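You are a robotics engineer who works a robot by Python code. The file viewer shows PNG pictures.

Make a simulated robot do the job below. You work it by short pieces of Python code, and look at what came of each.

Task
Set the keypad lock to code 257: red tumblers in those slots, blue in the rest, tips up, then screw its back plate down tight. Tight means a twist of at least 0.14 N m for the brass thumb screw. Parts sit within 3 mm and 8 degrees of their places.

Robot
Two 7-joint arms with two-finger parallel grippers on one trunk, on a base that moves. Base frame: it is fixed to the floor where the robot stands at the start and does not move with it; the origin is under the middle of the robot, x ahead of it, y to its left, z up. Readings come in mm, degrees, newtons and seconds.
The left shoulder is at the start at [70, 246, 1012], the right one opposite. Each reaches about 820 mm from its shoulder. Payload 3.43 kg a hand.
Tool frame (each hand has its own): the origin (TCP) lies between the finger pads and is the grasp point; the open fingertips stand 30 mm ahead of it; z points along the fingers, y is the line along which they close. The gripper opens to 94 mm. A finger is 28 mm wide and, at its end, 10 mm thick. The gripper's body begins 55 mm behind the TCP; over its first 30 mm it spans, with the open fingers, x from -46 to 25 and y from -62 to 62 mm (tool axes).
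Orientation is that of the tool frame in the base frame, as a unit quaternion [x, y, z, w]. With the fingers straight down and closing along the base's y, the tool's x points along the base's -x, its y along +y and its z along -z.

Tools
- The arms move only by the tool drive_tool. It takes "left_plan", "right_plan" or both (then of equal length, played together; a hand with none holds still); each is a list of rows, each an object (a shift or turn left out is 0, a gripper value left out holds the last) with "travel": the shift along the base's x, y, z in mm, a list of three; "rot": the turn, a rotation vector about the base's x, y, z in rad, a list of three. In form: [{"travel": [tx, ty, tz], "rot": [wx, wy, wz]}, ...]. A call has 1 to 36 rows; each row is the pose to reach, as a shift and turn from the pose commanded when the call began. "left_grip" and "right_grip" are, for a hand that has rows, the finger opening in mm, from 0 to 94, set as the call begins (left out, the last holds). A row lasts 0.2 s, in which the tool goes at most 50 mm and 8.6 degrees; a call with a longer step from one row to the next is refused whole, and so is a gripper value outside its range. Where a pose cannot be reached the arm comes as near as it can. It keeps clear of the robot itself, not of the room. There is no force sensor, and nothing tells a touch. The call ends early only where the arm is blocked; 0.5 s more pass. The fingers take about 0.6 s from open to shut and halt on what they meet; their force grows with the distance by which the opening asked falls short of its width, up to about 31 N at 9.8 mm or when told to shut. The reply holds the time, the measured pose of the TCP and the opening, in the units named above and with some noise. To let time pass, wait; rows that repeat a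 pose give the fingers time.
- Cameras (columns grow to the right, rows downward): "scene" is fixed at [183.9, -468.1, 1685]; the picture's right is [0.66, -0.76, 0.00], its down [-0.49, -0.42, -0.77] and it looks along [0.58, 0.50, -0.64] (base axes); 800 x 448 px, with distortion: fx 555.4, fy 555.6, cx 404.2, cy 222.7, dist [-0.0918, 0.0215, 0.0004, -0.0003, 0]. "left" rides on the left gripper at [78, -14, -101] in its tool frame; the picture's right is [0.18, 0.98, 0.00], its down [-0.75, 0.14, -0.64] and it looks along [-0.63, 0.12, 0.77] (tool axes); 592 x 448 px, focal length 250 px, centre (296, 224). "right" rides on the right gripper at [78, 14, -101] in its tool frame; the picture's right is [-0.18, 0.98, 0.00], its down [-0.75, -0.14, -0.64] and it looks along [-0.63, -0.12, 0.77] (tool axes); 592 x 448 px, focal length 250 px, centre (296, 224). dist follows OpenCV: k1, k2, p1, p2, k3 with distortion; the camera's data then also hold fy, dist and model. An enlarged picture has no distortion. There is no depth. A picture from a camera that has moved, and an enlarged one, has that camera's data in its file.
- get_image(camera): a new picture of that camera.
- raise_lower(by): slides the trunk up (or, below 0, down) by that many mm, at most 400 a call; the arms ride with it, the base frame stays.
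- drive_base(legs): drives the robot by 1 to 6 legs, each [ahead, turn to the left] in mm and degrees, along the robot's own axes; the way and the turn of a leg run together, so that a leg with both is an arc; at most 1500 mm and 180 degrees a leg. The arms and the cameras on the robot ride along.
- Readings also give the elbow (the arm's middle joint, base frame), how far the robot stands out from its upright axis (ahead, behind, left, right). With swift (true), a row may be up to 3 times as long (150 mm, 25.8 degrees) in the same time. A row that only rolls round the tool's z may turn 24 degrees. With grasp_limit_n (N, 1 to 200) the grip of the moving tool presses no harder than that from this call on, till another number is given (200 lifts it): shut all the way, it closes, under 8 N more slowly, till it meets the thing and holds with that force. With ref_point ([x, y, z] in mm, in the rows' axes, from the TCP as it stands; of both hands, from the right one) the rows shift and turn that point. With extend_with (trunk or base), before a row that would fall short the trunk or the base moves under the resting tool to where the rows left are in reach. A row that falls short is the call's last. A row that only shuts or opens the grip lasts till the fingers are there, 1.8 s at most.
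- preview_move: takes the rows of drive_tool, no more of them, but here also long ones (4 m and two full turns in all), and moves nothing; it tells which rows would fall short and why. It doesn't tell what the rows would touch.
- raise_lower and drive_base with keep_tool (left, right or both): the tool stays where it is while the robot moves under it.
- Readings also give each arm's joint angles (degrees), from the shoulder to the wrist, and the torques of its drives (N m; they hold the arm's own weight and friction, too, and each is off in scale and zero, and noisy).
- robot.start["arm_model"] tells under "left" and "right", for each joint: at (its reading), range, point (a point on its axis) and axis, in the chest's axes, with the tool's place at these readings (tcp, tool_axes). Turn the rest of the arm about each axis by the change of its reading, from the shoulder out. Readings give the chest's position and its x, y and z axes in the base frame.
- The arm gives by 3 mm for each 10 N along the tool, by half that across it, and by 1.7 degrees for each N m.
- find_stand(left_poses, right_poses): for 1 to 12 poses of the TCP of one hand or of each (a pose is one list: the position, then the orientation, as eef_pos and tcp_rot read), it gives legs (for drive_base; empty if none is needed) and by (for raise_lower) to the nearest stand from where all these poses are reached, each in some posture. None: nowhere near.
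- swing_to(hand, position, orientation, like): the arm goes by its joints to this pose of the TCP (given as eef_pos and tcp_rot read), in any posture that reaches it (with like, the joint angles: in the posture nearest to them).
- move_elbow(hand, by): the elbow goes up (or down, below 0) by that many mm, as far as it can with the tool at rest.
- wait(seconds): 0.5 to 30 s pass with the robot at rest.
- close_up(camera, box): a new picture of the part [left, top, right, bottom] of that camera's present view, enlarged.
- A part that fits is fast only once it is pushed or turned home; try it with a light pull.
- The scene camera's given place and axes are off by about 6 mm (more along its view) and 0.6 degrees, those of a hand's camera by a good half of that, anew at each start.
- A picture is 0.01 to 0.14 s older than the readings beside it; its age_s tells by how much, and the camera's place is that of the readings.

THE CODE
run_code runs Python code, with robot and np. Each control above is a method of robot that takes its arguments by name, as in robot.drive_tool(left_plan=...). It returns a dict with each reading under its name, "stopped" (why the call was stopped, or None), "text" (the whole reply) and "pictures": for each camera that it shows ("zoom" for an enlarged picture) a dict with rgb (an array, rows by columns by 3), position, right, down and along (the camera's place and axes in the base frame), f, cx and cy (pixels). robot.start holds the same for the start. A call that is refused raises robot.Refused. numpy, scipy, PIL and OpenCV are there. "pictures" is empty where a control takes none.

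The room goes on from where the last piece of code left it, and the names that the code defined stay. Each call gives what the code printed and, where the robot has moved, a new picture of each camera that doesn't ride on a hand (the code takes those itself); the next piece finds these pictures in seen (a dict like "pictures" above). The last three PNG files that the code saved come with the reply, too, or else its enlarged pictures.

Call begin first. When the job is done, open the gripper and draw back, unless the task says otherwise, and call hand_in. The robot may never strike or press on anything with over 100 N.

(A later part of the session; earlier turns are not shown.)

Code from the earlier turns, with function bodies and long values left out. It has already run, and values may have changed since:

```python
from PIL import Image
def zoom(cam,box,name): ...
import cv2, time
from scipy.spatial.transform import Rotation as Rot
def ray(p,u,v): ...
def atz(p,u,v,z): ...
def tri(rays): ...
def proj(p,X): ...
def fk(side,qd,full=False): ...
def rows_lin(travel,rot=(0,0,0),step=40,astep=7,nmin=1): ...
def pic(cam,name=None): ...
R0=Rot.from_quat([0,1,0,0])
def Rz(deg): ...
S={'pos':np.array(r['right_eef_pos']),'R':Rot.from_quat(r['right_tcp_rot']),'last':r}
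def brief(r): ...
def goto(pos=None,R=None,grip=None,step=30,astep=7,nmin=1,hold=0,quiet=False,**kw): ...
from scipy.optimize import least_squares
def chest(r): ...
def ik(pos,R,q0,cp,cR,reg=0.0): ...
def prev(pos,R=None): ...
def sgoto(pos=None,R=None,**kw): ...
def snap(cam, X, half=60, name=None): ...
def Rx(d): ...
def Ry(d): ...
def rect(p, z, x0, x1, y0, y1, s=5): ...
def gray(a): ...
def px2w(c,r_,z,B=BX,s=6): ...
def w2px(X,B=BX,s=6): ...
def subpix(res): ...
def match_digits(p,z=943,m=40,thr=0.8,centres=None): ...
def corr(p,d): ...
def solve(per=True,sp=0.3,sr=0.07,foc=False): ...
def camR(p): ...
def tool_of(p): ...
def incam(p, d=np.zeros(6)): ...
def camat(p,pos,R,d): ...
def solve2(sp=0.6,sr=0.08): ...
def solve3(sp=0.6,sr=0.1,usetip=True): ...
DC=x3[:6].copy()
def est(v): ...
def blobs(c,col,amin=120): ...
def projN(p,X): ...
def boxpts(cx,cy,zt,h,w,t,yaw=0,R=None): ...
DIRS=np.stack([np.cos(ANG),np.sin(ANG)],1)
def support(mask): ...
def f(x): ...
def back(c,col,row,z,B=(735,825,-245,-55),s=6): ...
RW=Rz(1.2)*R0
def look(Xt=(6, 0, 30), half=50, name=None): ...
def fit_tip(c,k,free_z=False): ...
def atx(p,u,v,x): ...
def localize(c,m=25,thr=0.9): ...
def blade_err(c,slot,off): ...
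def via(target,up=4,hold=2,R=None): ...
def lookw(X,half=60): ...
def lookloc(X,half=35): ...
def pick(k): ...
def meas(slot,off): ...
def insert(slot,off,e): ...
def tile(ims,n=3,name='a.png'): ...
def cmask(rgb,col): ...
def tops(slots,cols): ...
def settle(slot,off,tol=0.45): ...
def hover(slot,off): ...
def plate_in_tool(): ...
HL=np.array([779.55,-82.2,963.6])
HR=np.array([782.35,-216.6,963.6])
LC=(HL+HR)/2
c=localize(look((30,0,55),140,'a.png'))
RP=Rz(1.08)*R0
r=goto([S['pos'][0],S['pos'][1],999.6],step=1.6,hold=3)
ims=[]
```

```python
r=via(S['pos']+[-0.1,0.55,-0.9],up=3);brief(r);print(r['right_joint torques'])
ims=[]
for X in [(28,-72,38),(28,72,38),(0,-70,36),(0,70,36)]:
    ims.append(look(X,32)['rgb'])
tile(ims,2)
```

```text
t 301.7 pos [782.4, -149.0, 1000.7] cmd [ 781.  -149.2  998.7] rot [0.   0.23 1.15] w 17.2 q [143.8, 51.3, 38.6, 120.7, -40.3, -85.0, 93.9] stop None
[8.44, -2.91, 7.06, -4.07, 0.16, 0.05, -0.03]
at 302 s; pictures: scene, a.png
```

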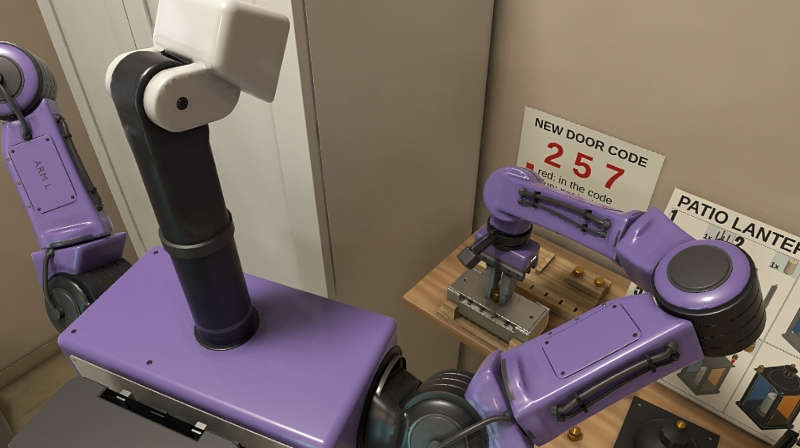

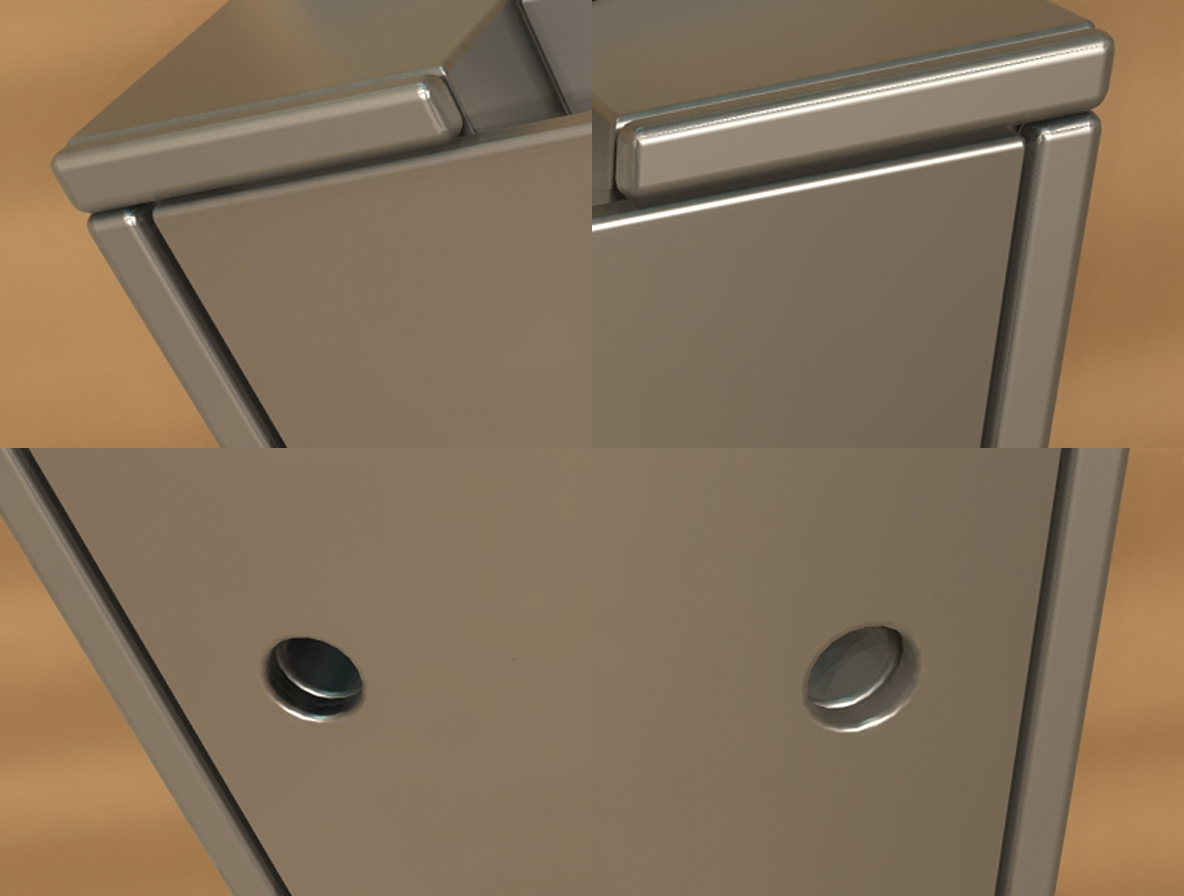

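```python
r=goto(grip=36,hold=4)
r=goto(S['pos']+[0,0,35],step=7)
HV=[]
for H in [HL,HR]:
    sgoto([H[0]+66,H[1]-13,1025],RW,hold=3)
    HV.append(lookw(H+[0,0,3],25))
tile([h['rgb'] for h in HV],2)
sgoto([815,-160,1050],RW,grip=94,hold=3)
cP=lookw(LC,140)
Image.fromarray(rect(cP,966.6,735,825,-245,-55,6)).save('top.png')
```

```text
t 303.1 pos [782.1, -148.2, 998.4] cmd [ 781.  -149.2  998.7] rot [0.   0.23 1.15] w 36.0 q [143.7, 51.3, 38.6, 120.7, -40.5, -84.8, 93.9] stop None
t 304.7 pos [783.0, -149.5, 1033.9] cmd [ 781.  -149.2 1033.7] rot [0.11 0.23 1.15] w 36.0 q [148.3, 50.5, 39.0, 119.2, -34.1, -89.2, 93.7] stop None
t 306.0 pos [846.1, -94.6, 1024.8] cmd [ 845.6  -95.2 1025. ] rot [0.   0.34 1.15] w 36.0 q [135.0, 37.4, 45.2, 100.0, -31.3, -87.3, 87.7] stop None
t 308.0 pos [849.4, -228.6, 1022.4] cmd [ 848.4 -229.6 1025. ] rot [0.   0.23 1.03] w 36.0 q [147.4, 60.2, 34.3, 109.3, -37.6, -96.4, 81.9] stop None
t 309.3 pos [815.3, -158.5, 1050.3] cmd [ 815. -160. 1050.] rot [0.   0.23 1.03] w 93.6 q [147.4, 49.6, 39.4, 111.9, -31.0, -93.1, 89.4] stop None
at 309 s; pictures: scene, a.png, top.png
```

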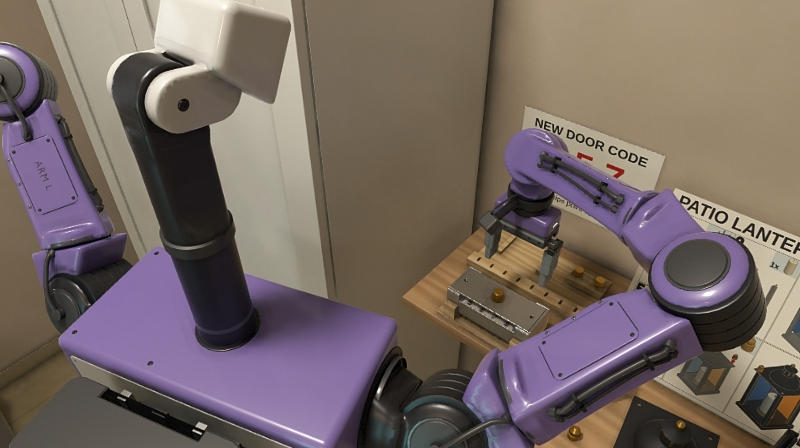

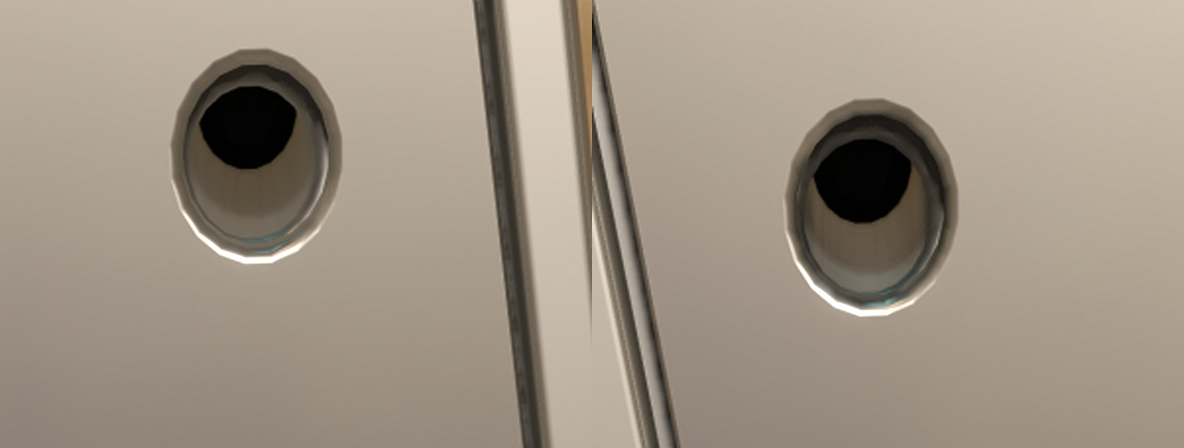

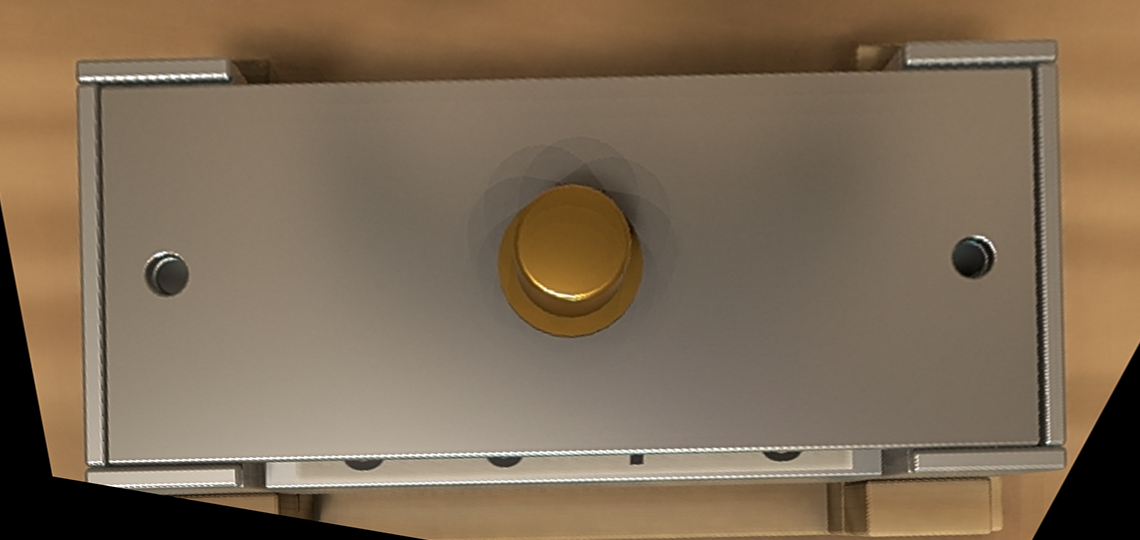

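```python
SV=[];FV=[]
for P in [[900,-215,1040],[950,-215,1010],[965,-200,1060]]:
    sgoto(P,RW,grip=70,hold=3)
    SV.append(lookw([971,-236,930],60))
    f_=pic('right');f_['cmd']=(S['pos'].copy(),S['R']);f_['read']=np.array(S['last']['right_eef_pos']);FV.append(est(f_))
tile([v['rgb'] for v in SV+FV])
sgoto([850,-170,1060],RW,hold=1)
zs=zoom('scene',[560,150,740,380],'zs.png')
```

```text
t 310.7 pos [898.6, -214.1, 1038.6] cmd [ 900. -215. 1040.] rot [0.11 0.23 1.03] w 69.4 q [139.9, 52.4, 39.2, 95.9, -33.1, -96.7, 76.2] stop None
t 311.8 pos [947.5, -214.8, 1009.1] cmd [ 950. -215. 1010.] rot [0.   0.23 1.03] w 69.4 q [130.2, 46.6, 40.5, 83.2, -33.2, -92.4, 67.7] stop None
t 313.1 pos [964.4, -197.5, 1057.8] cmd [ 965. -200. 1060.] rot [0.   0.23 1.03] w 69.4 q [130.4, 41.1, 43.1, 74.5, -26.0, -99.9, 68.3] stop None
t 314.6 pos [849.1, -169.7, 1059.6] cmd [ 850. -170. 1060.] rot [0.   0.23 1.03] w 69.4 q [144.9, 49.3, 40.3, 104.5, -29.7, -96.2, 85.2] stop None
at 315 s; pictures: scene, a.png, zs.png
```

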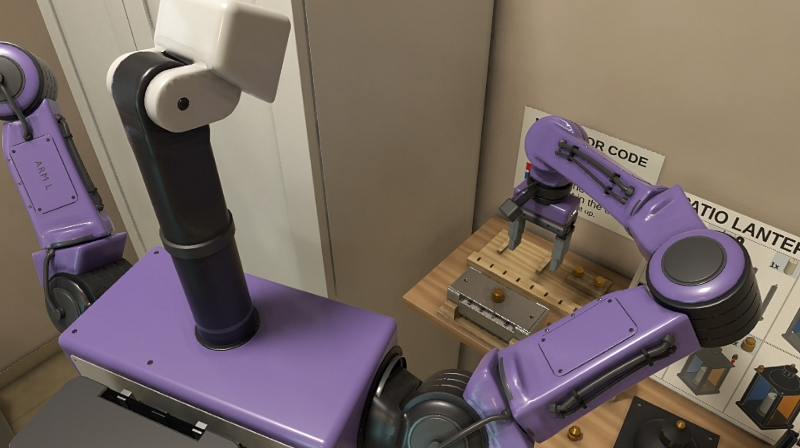

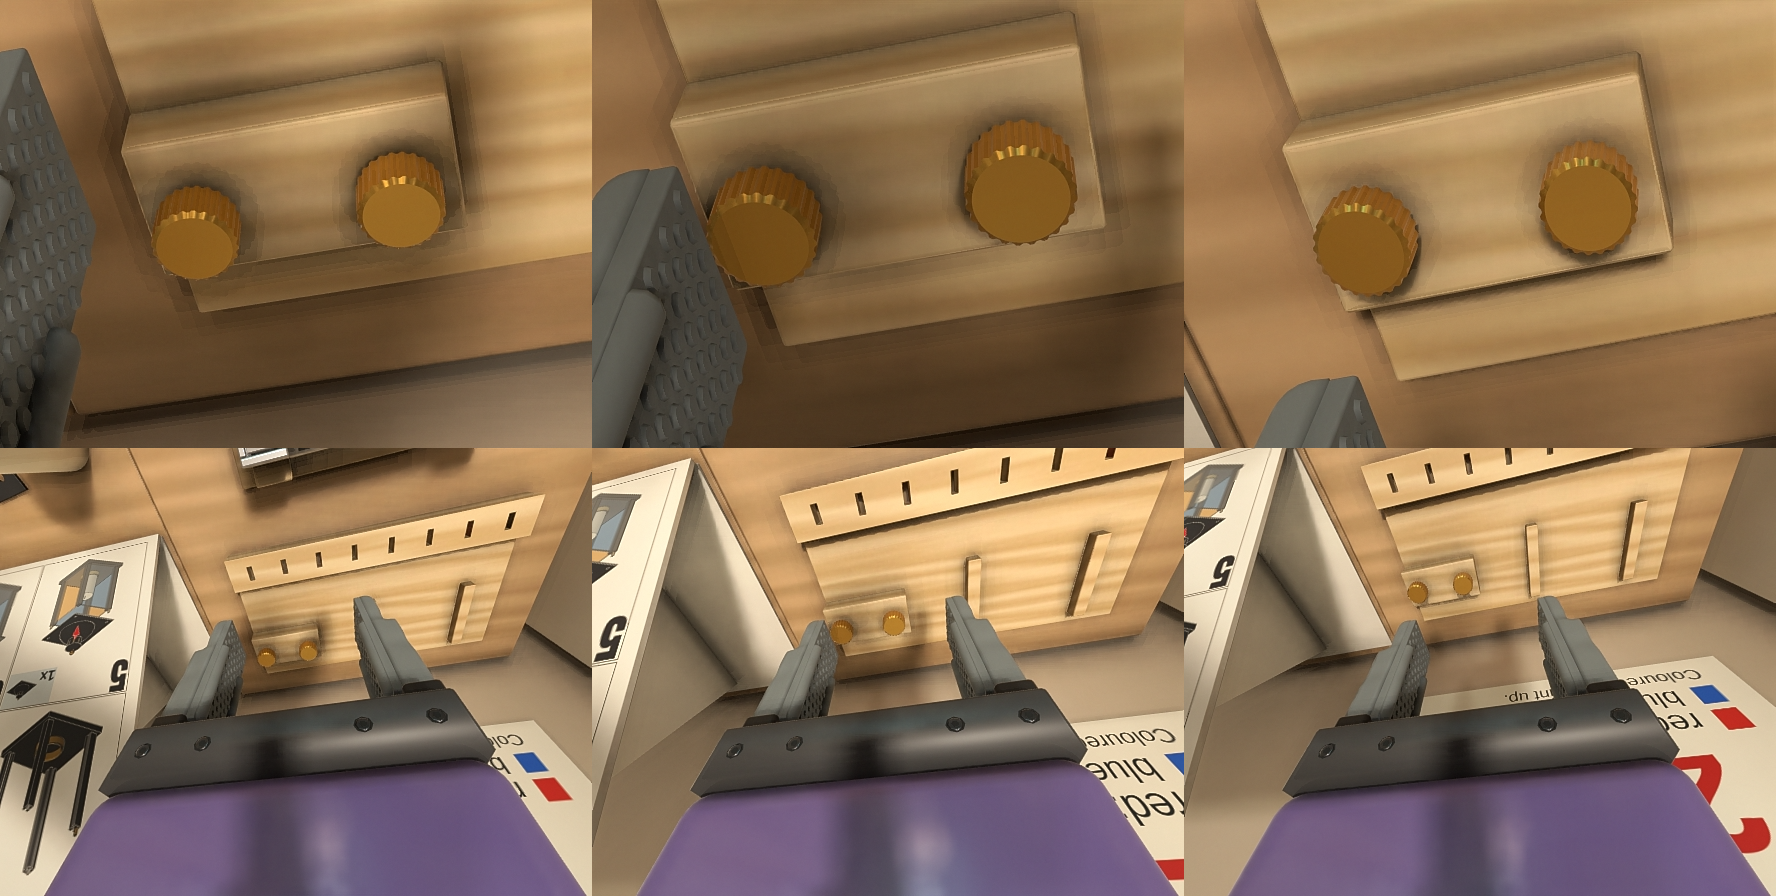

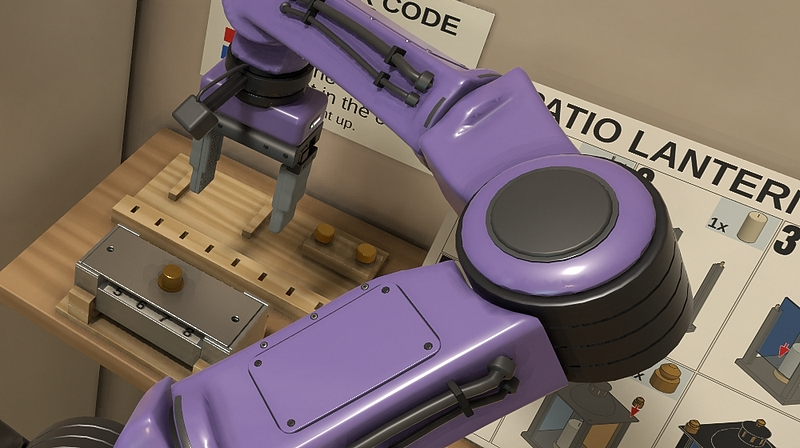

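```python
A=tri([ray(SV[0],402,218),ray(SV[1],1021-592,199),ray(SV[2],1589-1184,208)]);print('screw A',A)
B=tri([ray(SV[0],195,250),ray(SV[1],763-592,245),ray(SV[2],1361-1184,252)]);print('screw B',B)
print('block top corner',tri([ray(SV[0],123,153),ray(SV[1],672-592,124),ray(SV[2],1285-1184,150)]))
print('poster foot',tri([ray(FV[0],159,534-448),ray(FV[1],693-592,459-448)]))
# poster edge: intersect with y plane
def aty(p,u,v,y):
    o,d=ray(p,u,v); return o+d*(y-o[1])/d[1]
def plane(c,a,b):
    o,d1=ray(c,*a);_,d2=ray(c,*b);n=np.cross(d1,d2);n/=np.linalg.norm(n);return n,n@o
pls=[plane(FV[0],(159,86),(128,310)),plane(FV[1],(105,14),(0,310)),plane(FV[2],(113,0),(0,325))]
for z in [905,1000,1100,1200]:
    M=np.array([n[:2] for n,d in pls]);b=np.array([d-n[2]*z for n,d in pls]);print(z,np.linalg.lstsq(M,b,rcond=None)[0])
sc=dict(robot.start['pictures']['scene'])
print([aty(sc,u,v,-328) for u,v in [(676,189),(599,350)]])
Image.fromarray(np.hstack([rect(c,A[0][2],950,995,-275,-195,7) for c in SV])).save('b.png')
```

```text
screw A (array([ 968.26, -213.04,  940.71]), [0.44, 0.42, 0.83])
screw B (array([ 969.6 , -256.36,  940.21]), [0.4, 0.77, 1.15])
block top corner (array([ 954.09, -269.66,  923.42]), [0.41, 0.6, 1.0])
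poster foot (array([ 848.08, -322.96,  904.21]), [0.16, 0.16])
905 [ 861.11 -332.27]
1000 [ 905.14 -324.16]
1100 [ 951.48 -315.62]
1200 [ 997.82 -307.09]
[array([1009.66, -328.  , 1153.94]), array([ 881.04, -328.  ,  865.46])]
at 315 s; pictures: b.png
```

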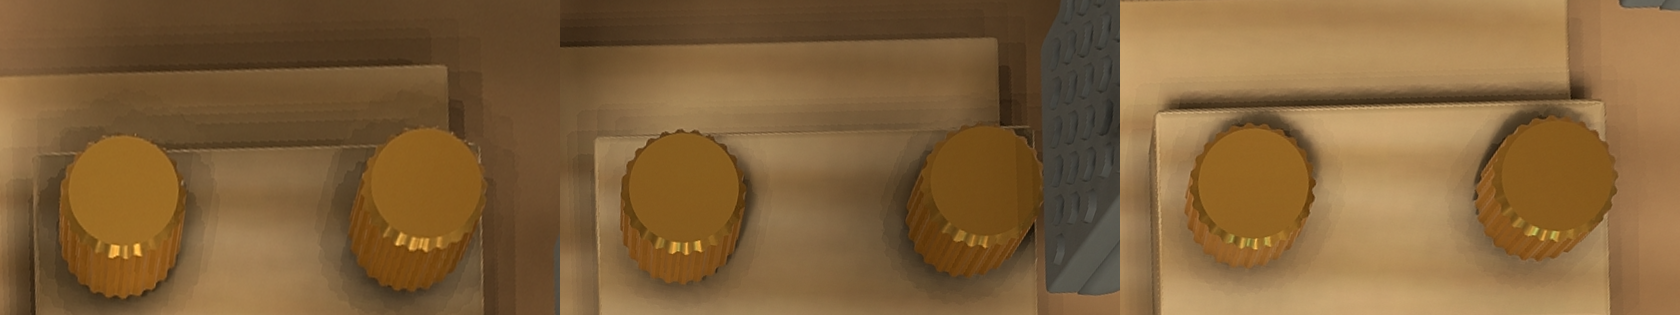

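```python
SV2=list(SV)
for P,R in [([905,-213,990],RW),([935,-215,995],Rz(-45)*R0),([935,-220,995],Rz(-80)*R0),([935,-220,995],Rz(30)*R0),([950,-225,990],RW),([960,-225,1000],Ry(15)*RW),([968,-213,985],RW)]:
    sgoto(P,R,grip=80,hold=3,quiet=True)
    SV2.append(lookw([969,-235,930],75))
def bmask(rgb):
    a=cv2.GaussianBlur(rgb,(0,0),1.0).astype(float);R,G,B=a[...,0],a[...,1],a[...,2]
    m=((B<0.3*R)&(R>45)).astype(np.uint8)
    return cv2.morphologyEx(m,cv2.MORPH_OPEN,np.ones((5,5),np.uint8))
ims=[]
for c in SV2[1:]:
    im=c['rgb'].copy();cs,_=cv2.findContours(bmask(im),cv2.RETR_EXTERNAL,cv2.CHAIN_APPROX_NONE);cv2.drawContours(im,cs,-1,(0,255,0),1);ims.append(im)
tile(ims)
```

```text
!!! clock: 327.0
left_eef_pos: [23.0, 460.3, 1179.6]
left_tcp_rot: [-0.173, 0.985, -0.001, 0.0]
left_grip_width: 94.0
left_joint angles: [155.8, 20.2, -129.4, 99.5, 62.0, -99.6, -107.6]
left_joint torques: [-0.85, -9.69, -4.73, -6.1, -0.02, -0.03, -0.08]
left_elbow: [329.3, 323.6, 1386.6]
right_eef_pos: [956.7, -223.8, 999.3]
right_tcp_rot: [-0.011, 0.993, 0.001, -0.117]
right_grip_width: 79.7
right_joint angles: [121.7, 39.7, 40.8, 65.8, -14.9, -107.6, 63.6]
right_joint torques: [13.01, -2.3, 6.46, -5.08, 0.03, 0.03, -0.03]
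right_elbow: [709.0, -372.8, 1241.0]
right joints allow a turn about the tool's z of: [140.0, -280.0]
trunk travel left (down, up): [-718.0, 122.0]
robot x, y, heading: [301.4, -80.5, 19.6]
stands out: [673.0, 272.0, 664.0, 493.0]
chest position: [301.4, -77.4, 1138.5]
chest axes: [[0.9407, 0.3392, -0.0001], [-0.3392, 0.9407, 0.0], [0.0001, 0.0, 1.0]]
stopped in row 5 (right hand): the arm was blocked; the commanded pose is now the measured one
at 328 s; pictures: scene, a.png
```

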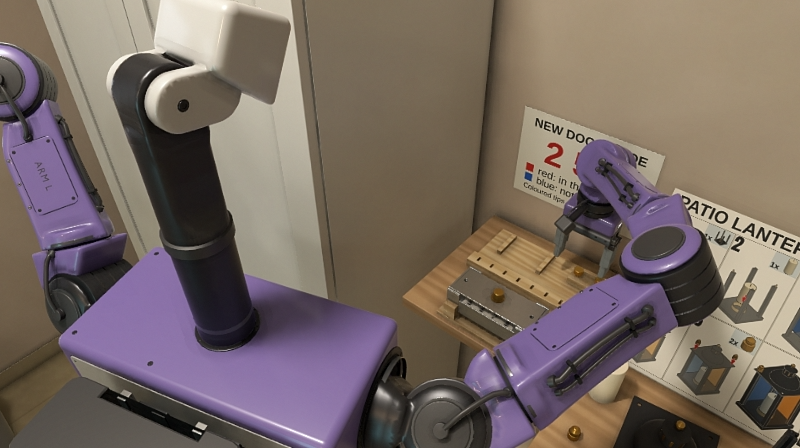

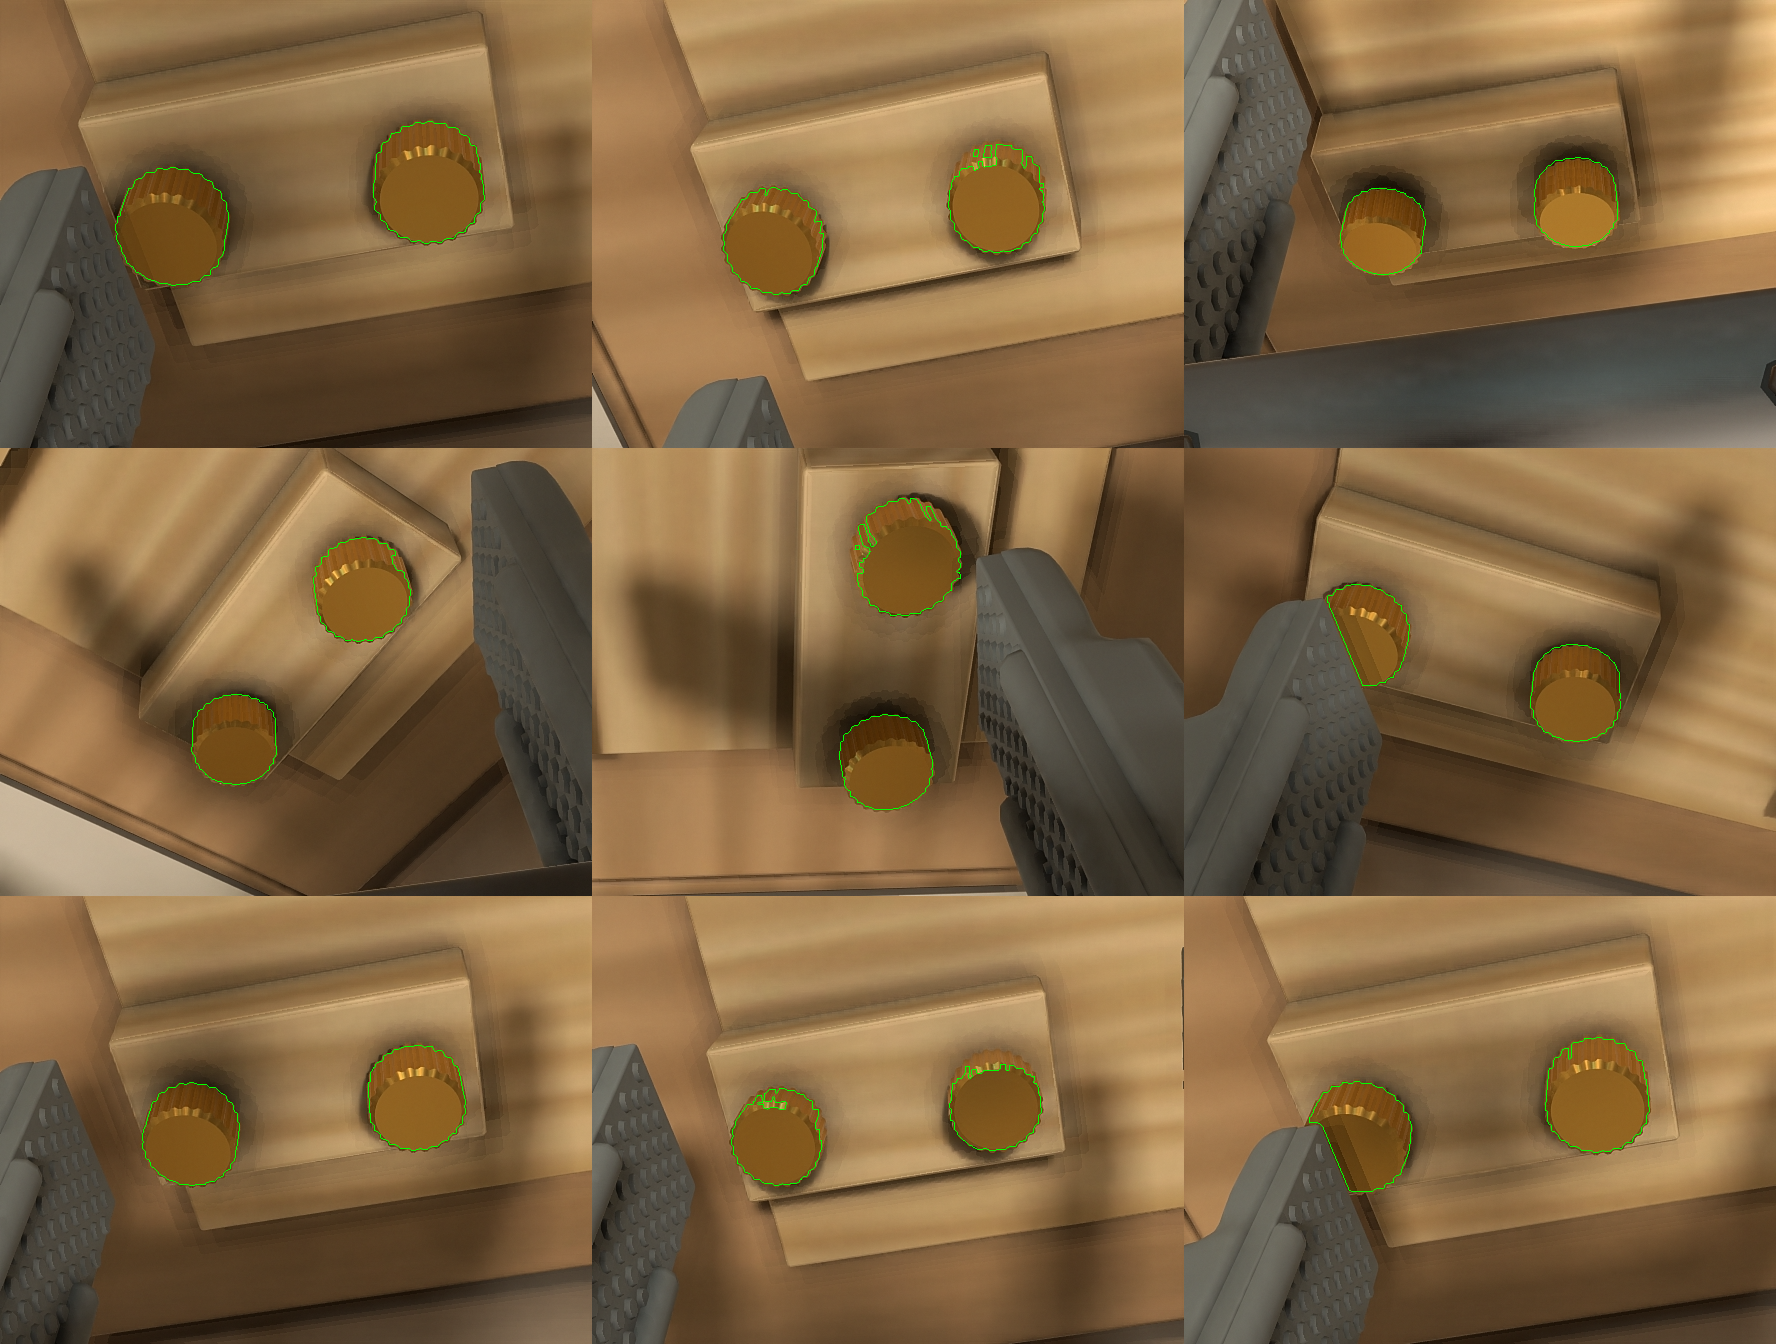

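```python
Rm=Rot.from_quat([-0.011,0.993,0.001,-0.117])
S['pos']=np.array([956.7,-223.8,999.3])+np.array([8,12,-15.]);S['R']=RW*(Ry(15)*RW).inv()*Rm
brief(S['last']);print(np.degrees((S['R']*R0.inv()).as_rotvec()))
def goto(pos=None,R=None,grip=None,step=30,astep=7,nmin=1,hold=0,quiet=False,**kw):
    pos=S['pos'].copy() if pos is None else np.array(pos,float)
    R=S['R'] if R is None else R
    rows=rows_lin(pos-S['pos'],(R*S['R'].inv()).as_rotvec(),step,astep,nmin)
    rows+= [rows[-1]]*hold
    if grip is not None: kw['right_grip']=grip
    r=robot.drive_tool(right_plan=rows,**kw)
    S['pos']=pos;S['R']=R;S['last']=r
    if r['stopped'] or 'short' in r['text']:
        S['pos']=np.array(r['right_eef_pos']);S['R']=Rot.from_quat(r['right_tcp_rot'])
        raise RuntimeError(r['text'])
    if not quiet: brief(r)
    return r
dd=[]
for P in [[940,-200,1010],[900,-170,1040],[850,-140,1060],[800,-120,1060],[780,-100,1060]]:
    r=sgoto(P,RW,hold=3)
    dd.append(np.r_[np.array(r['right_eef_pos'])-S['pos'],np.degrees((Rot.from_quat(r['right_tcp_rot'])*S['R'].inv()).as_rotvec())])
print(np.mean(dd,0))
zs=zoom('scene',[440,90,800,400],'zs.png')
a=robot.start['pictures']['scene']['rgb'];Image.fromarray(a[90:400,440:800]).resize((720,620),Image.BICUBIC).save('b.png')
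Image.fromarray(pic('scene')['rgb'][90:400,440:800]).resize((720,620),Image.BICUBIC).save('a.png')
```

```text
t 328.4 pos [966.8, -212.3, 985.4] cmd [ 964.7 -211.8  984.3] rot [ 0.   -1.26  1.15] w 79.7 q [126.7, 43.9, 39.2, 79.3, -34.8, -87.1, 63.5] stop None
[-0.05 -1.56  1.26]
t 329.8 pos [940.3, -199.8, 1011.7] cmd [ 940. -200. 1010.] rot [0.11 0.23 1.38] w 79.7 q [131.5, 45.0, 39.6, 84.7, -32.4, -91.2, 68.8] stop None
t 330.8 pos [903.2, -170.7, 1040.4] cmd [ 900. -170. 1040.] rot [0.11 0.23 1.38] w 79.7 q [138.4, 43.6, 38.7, 92.6, -29.3, -92.3, 75.8] stop None
t 332.1 pos [851.2, -140.7, 1061.5] cmd [ 850. -140. 1060.] rot [0.11 0.23 1.38] w 79.7 q [144.3, 42.5, 39.6, 101.9, -27.1, -92.2, 83.8] stop None
t 333.2 pos [802.0, -120.2, 1060.2] cmd [ 800. -120. 1060.] rot [0.11 0.23 1.38] w 79.7 q [148.0, 42.1, 40.6, 111.0, -27.0, -89.5, 90.5] stop None
t 334.2 pos [782.8, -101.7, 1060.3] cmd [ 780. -100. 1060.] rot [0.11 0.23 1.38] w 79.7 q [148.6, 39.1, 41.8, 112.9, -25.7, -87.3, 92.9] stop None
[ 1.9  -0.62  0.82  0.11  0.23  0.18]
at 334 s; pictures: scene, zs.png, b.png, a.png
```

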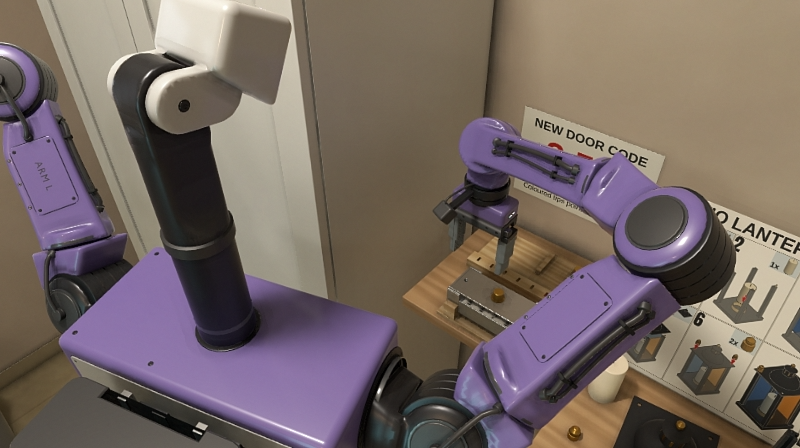

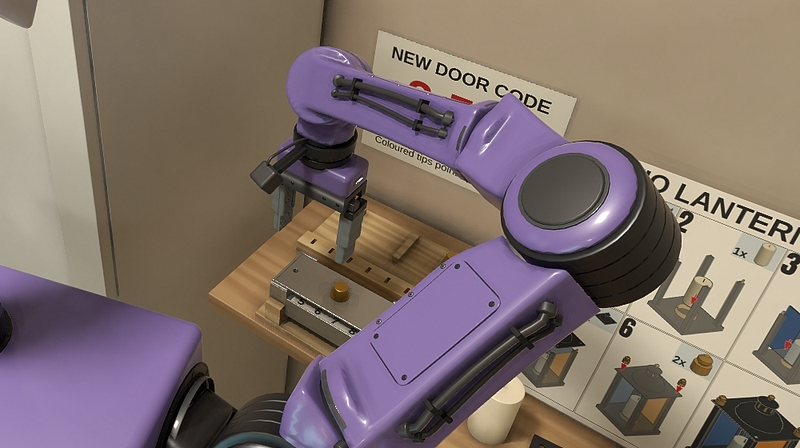

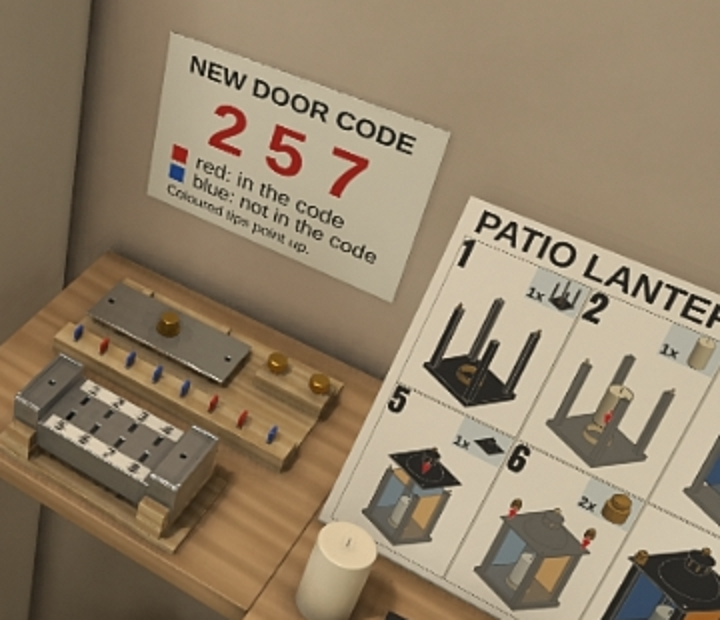

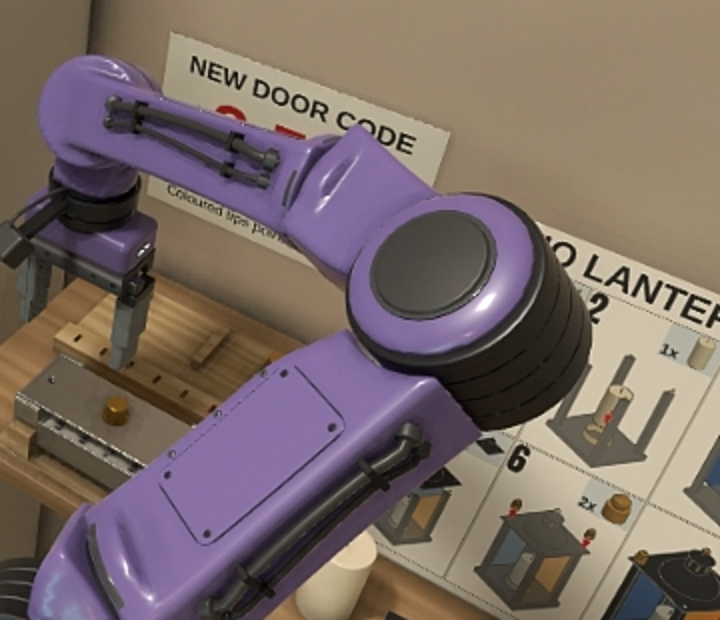

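```python
S['pos']=S['pos']+[1.5,-1.2,1.0];S['R']=Rot.from_rotvec(np.radians([0.08,0.18,0.15]))*S['R']
TH=np.radians(np.arange(0,360,10))
def headpts(x,y,zt,D,h,ch=1.0):
    P=[]
    for rr,dz in [(D/2-ch,0),(D/2,ch),(D/2,h-ch),(D/2-ch,h)]:
        P.append(np.stack([x+rr*np.cos(TH),y+rr*np.sin(TH),np.full_like(TH,zt-dz)],1))
    return np.vstack(P)
def bblob(c,X):
    n,lab,stt,cen=cv2.connectedComponentsWithStats(bmask(c['rgb']));u0=proj(c,X)
    i=min([i for i in range(1,n) if stt[i,4]>800],key=lambda i:np.linalg.norm(cen[i]-u0))
    return lab==i
SC=np.array([[970,-213.5],[971,-257]])
ob=[(i,k,support(bblob(SV2[i],np.r_[SC[k],929]))) for i in range(8) for k in (0,1) if (i,k) not in [(6,1),(1,1)]]
def f(x):
    e=x[7:].reshape(-1,3)
    return np.r_[np.concatenate([((projN(SV2[i],headpts(*x[3+2*k:5+2*k],*x[:3])-e[i])@DIRS.T).max(0)-su)/2 for i,k,su in ob]),e.ravel()/0.6]
so=least_squares(f,np.r_[934,18,11,SC.ravel(),np.zeros(24)],method='lm');x=so.x
print(so.cost,len(so.fun),x[:7],np.sqrt(np.diag(np.linalg.inv(so.jac.T@so.jac)))[:7]);print(x[7:].reshape(-1,3))
HEAD=x[:3].copy();SC=x[3:7].reshape(2,2).copy()
SV3=[]
for i in range(8):
    c=dict(SV2[i]);c['position']=c['position']+x[7:].reshape(-1,3)[i];SV3.append(c)
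print('block corner',tri([ray(SV3[0],123,153),ray(SV3[1],80,123),ray(SV3[2],693-592,149),ray(SV3[3],1312-1184,157),ray(SV3[4],139,716-448),ray(SV3[7],110,1043-896)]))
```

```text
82.18205065490746 696 [ 936.21   18.     11.07  970.13 -213.46  970.99 -257.45] [0.78 0.1  0.16 0.47 0.23 0.47 0.35]
[[-0.54 -0.55 -0.25]
 [-0.27 -0.47 -0.43]
 [-0.44  1.16 -0.4 ]
 [ 0.37 -0.04 -0.02]
 [ 0.13  0.12  0.49]
 [ 0.14  0.18  0.47]
 [ 0.58  0.26 -0.19]
 [ 0.04 -0.66  0.34]]
block corner (array([ 953.8 , -269.87,  922.1 ]), [0.32, 0.1, 0.15, 0.37, 0.52, 0.27])
at 334 s; pictures: none, as the robot has not moved
```

```python
def fit_head(c,X0,zt=None,free=False):
    zt=HEAD[0] if zt is None else zt
    m=bblob(c,np.r_[X0[:2],zt-5]);su=support(m)
    def f(x):
        return np.r_[((projN(c,headpts(x[0],x[1],x[2],18.0,11.07))@DIRS.T).max(0)-su)/2,(x[2]-zt)/(3 if free else 0.01)]
    so=least_squares(f,[X0[0],X0[1],zt],loss='soft_l1');x=so.x
    return c['tR'].inv().apply(x-c['tp']),x,so.cost
k=0
sgoto([900,-190,1040],RW,grip=34,quiet=True)
sgoto([955,SC[k][1],1000],RW,step=20,quiet=True)
sgoto([SC[k][0],SC[k][1],975],RW,step=8,hold=3)
c=look((0,0,42),55,'a.png');print(fit_head(c,SC[k]),fit_head(c,SC[k],free=True),c['tp'])
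```

```text
t 338.6 pos [970.6, -212.5, 973.9] cmd [ 970.1 -213.5  975. ] rot [0.   0.11 1.38] w 34.2 q [123.9, 43.3, 40.2, 76.8, -34.1, -87.5, 62.4] stop None
(array([ 1.29, -0.28, 38.21]), array([ 969.39, -213.2 ,  936.21]), np.float64(9.779185781596745)) (array([ 2.23, -0.11, 36.34]), array([ 968.46, -213.05,  938.08]), np.float64(4.3607811848131055)) [ 970.74 -212.92  974.42]
at 339 s; pictures: scene, a.png
```

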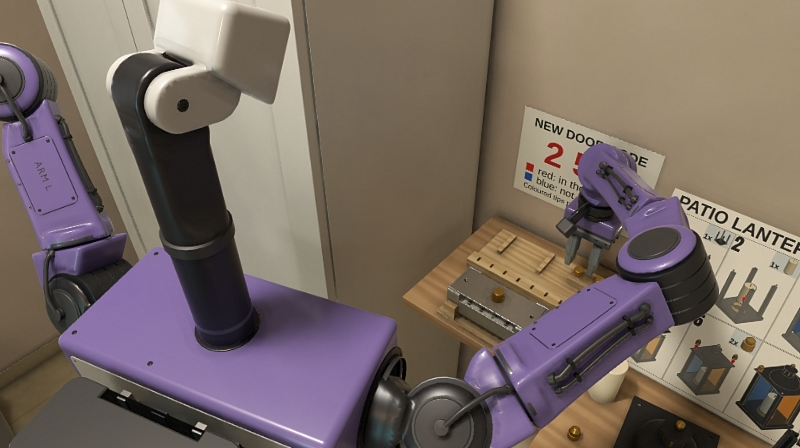

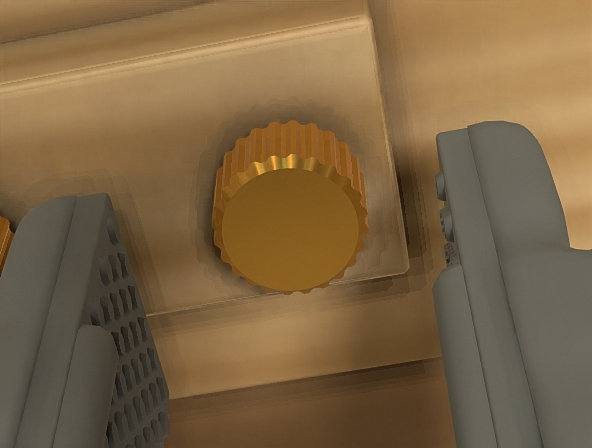

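```python
goto([S['pos'][0]-1.5,S['pos'][1]-0.3,958.5],step=5,hold=3)
c=look((0,0,30),55);print(fit_head(c,SC[k]),fit_head(c,SC[k],free=True),c['tp'])
r=goto(grip=0,grasp_limit_n=20,hold=5)
c1=look((0,0,30),55)
r=goto(S['pos']+[0,0,8],step=2,hold=1);print(r['right_joint torques'])
r=goto(S['pos']+[0,0,22],step=4,hold=1)
c2=look((0,0,30),55)
tile([c['rgb'],c1['rgb'],c2['rgb']])
sgoto([930,-190,1035],step=15,quiet=True)
sgoto([HL[0],HL[1],1035],step=25,hold=2)
zs=snap('scene',HL+[0,0,25],30,'zs.png')
```

```text
t 340.1 pos [968.9, -213.6, 956.3] cmd [ 968.6 -213.8  958.5] rot [0.   0.11 1.38] w 34.2 q [122.9, 43.6, 39.5, 77.9, -35.6, -84.9, 61.9] stop None
(array([-0.72,  0.27, 21.57]), array([ 969.64, -213.15,  936.21]), np.float64(13.060107488403954)) (array([ 0.15,  0.43, 20.06]), array([ 968.77, -213.01,  937.71]), np.float64(8.632546720247863)) [ 968.92 -213.47  957.77]
t 342.3 pos [969.3, -213.4, 956.8] cmd [ 968.6 -213.8  958.5] rot [0.   0.23 1.38] w 16.7 q [122.9, 43.5, 39.5, 77.7, -35.5, -84.9, 61.8] stop None
t 343.5 pos [969.4, -214.7, 964.7] cmd [ 968.6 -213.8  966.5] rot [0.   0.23 1.38] w 16.7 q [123.6, 43.4, 39.5, 77.5, -34.7, -85.9, 62.0] stop None
[12.57, -3.27, 7.64, -5.42, 0.06, -0.01, -0.02]
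t 345.1 pos [969.3, -213.7, 987.7] cmd [ 968.6 -213.8  988.5] rot [0.   0.11 1.38] w 16.7 q [126.2, 43.1, 39.1, 77.3, -32.5, -88.7, 62.6] stop None
t 348.9 pos [780.3, -83.8, 1032.0] cmd [ 779.6  -82.2 1035. ] rot [0.11 0.11 1.26] w 16.7 q [144.1, 36.4, 42.7, 112.9, -29.6, -82.2, 93.7] stop None
at 349 s; pictures: scene, a.png, zs.png
```

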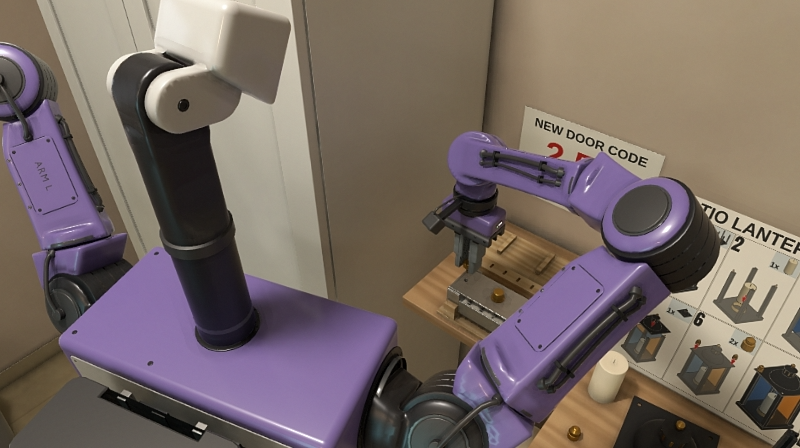

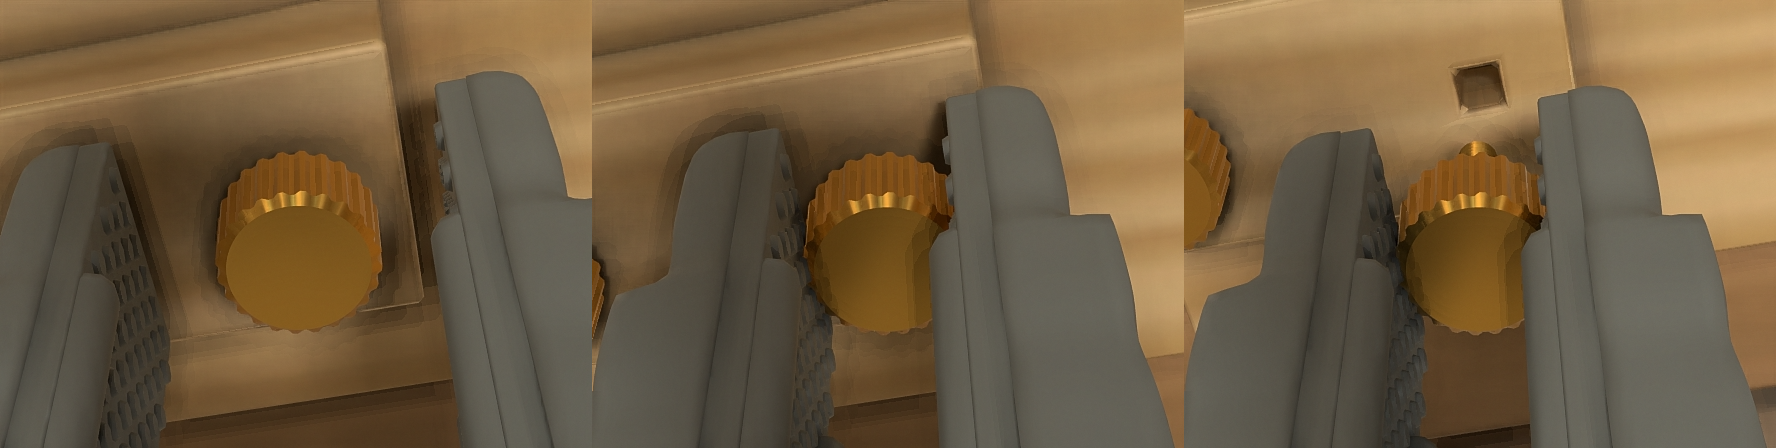

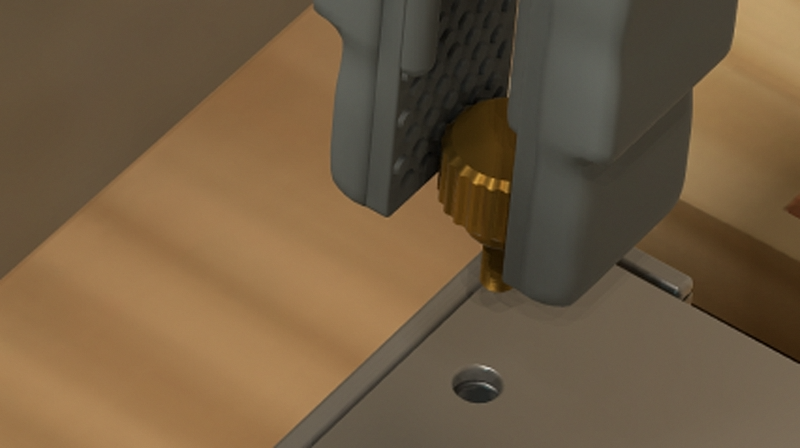

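```python
c=look((8,0,50),45,'a.png')
zs2=snap('scene',HL+[0,0,25],30)
def shift_cam(p,uv,X):
    o,d=ray(p,*uv);q_=dict(p);v=X-o;q_['position']=o+(v-d*(v@d));return q_
corner=c['tp']+c['tR'].apply([14.05,16.7/2+0.98,29.9])
zsr=shift_cam(zs,(387,215),corner);print(zsr['position']-zs['position'])
ct=incam(c2,DC)
print('tip near edge if x=2:',atx(ct,292,142,2.0))
for zt in [40,42,44,46,48]:
    print(zt,proj(zsr,c['tp']+c['tR'].apply([0,0,zt])))
print('head top centre',[proj(zsr,c['tp']+c['tR'].apply([0,0,z])) for z in (20,21.5)])
print('hole by scene',atz(zsr,478,384,966.6),c['tp'])
im=zs['rgb'].copy()
for P in projN(zsr,c['tp']+c['tR'].apply(headpts(0,0,0,18,11)*[1,1,-1]+[0,0,21])): cv2.circle(im,(int(P[0]),int(P[1])),1,(0,255,0),-1)
Image.fromarray(im).save('b.png')
```

```text
[-4.46 12.64  3.22]
tip near edge if x=2: [ 2.    0.15 46.35]
40 [498.99 242.95]
42 [497.86 253.48]
44 [496.73 263.98]
46 [495.61 274.46]
48 [494.48 284.9 ]
head top centre [array([510.45, 136.1 ]), array([509.58, 144.22])]
hole by scene [779.24 -82.4  966.6 ] [ 780.35  -82.87 1033.21]
at 349 s; pictures: a.png, b.png
```

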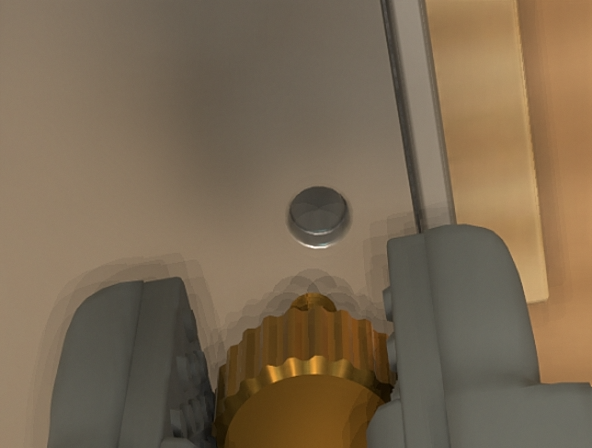

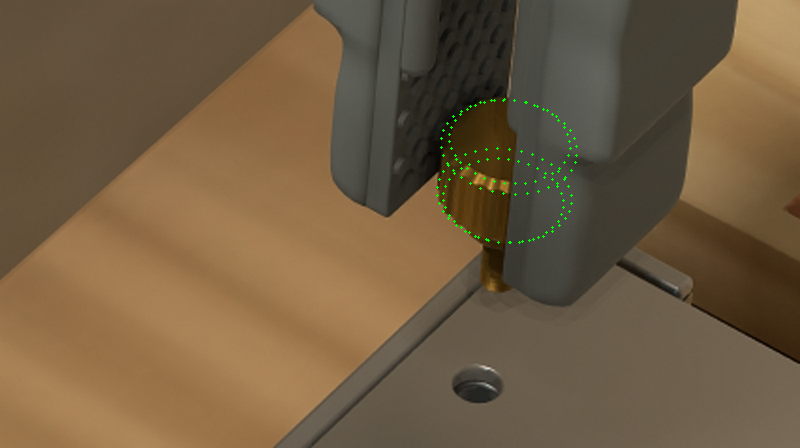

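```python
ZP=966.6
h=atz(c,319,217,ZP);tip=c['tp']+c['tR'].apply([0,0,47]);print(h,tip,h-tip)
goto([S['pos'][0]+h[0]-tip[0],S['pos'][1]+h[1]-tip[1],1021],step=5,hold=3)
def holeview(H,name='a.png'):
    c=look((8,0,47),40);zs=snap('scene',H+[0,0,10],22)
    ct=incam(c,DC);hz=c['tp'][2]-ZP
    im=rect(ct,hz,-12,12,-12,12,18)
    cv2.circle(im,(216,216),int(3.65*18),(0,255,0),1)
    Image.fromarray(np.hstack([c['rgb'],cv2.resize(im,(448,448)),zs['rgb']])).save(name);print(c['tp'])
    return c,zs
c,zs=holeview(HL)
```

```text
[779.48 -81.86 966.6 ] [780.26 -82.78 986.21] [ -0.79   0.92 -19.61]
t 350.2 pos [778.3, -81.5, 1018.5] cmd [ 778.8  -81.3 1021. ] rot [0.   0.   1.26] w 16.7 q [142.2, 36.3, 42.9, 113.5, -32.0, -80.5, 94.2] stop None
[ 778.53  -81.23 1019.49]
at 350 s; pictures: scene, a.png
```

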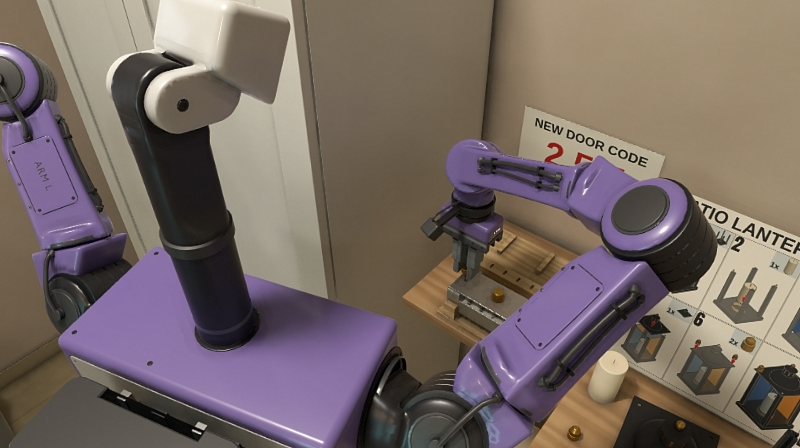

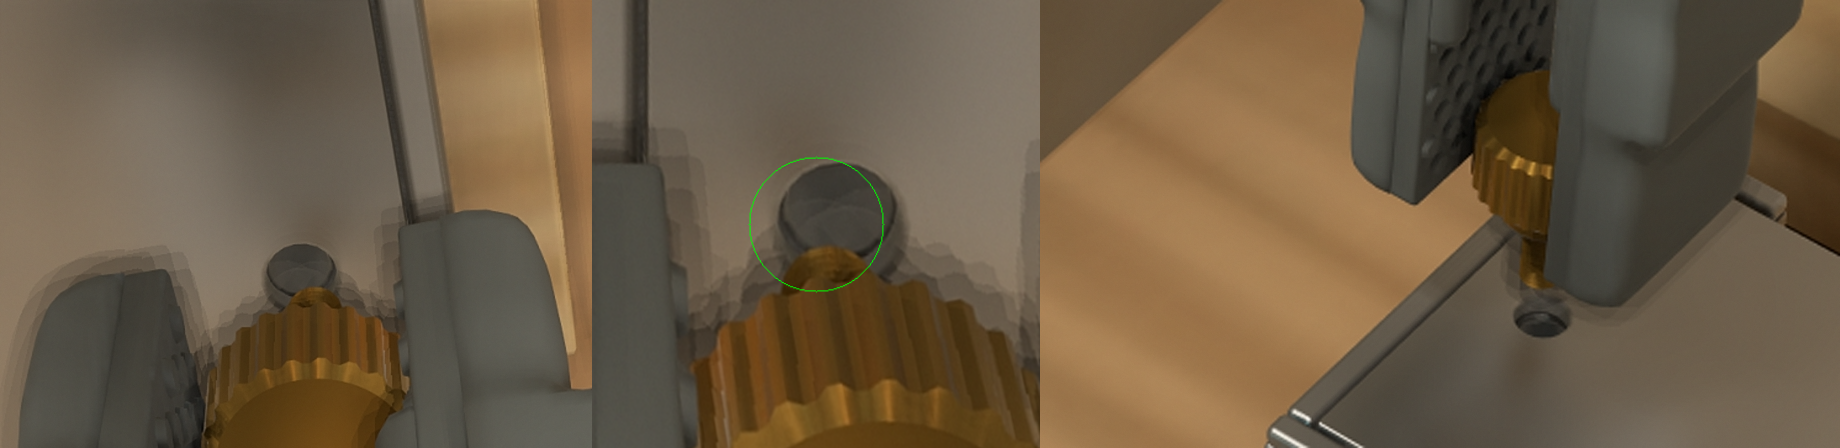

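```python
via(S['pos']+[0.2,-1.15,-4],up=4,hold=3);brief(S['last'])
c,zs=holeview(HL)
```

```text
t 351.7 pos [779.3, -83.0, 1015.6] cmd [ 779.   -82.4 1017. ] rot [0.   0.11 1.26] w 16.7 q [142.0, 36.5, 42.4, 113.7, -32.7, -79.9, 94.0] stop None
[ 779.89  -82.45 1016.09]
at 352 s; pictures: scene, a.png
```

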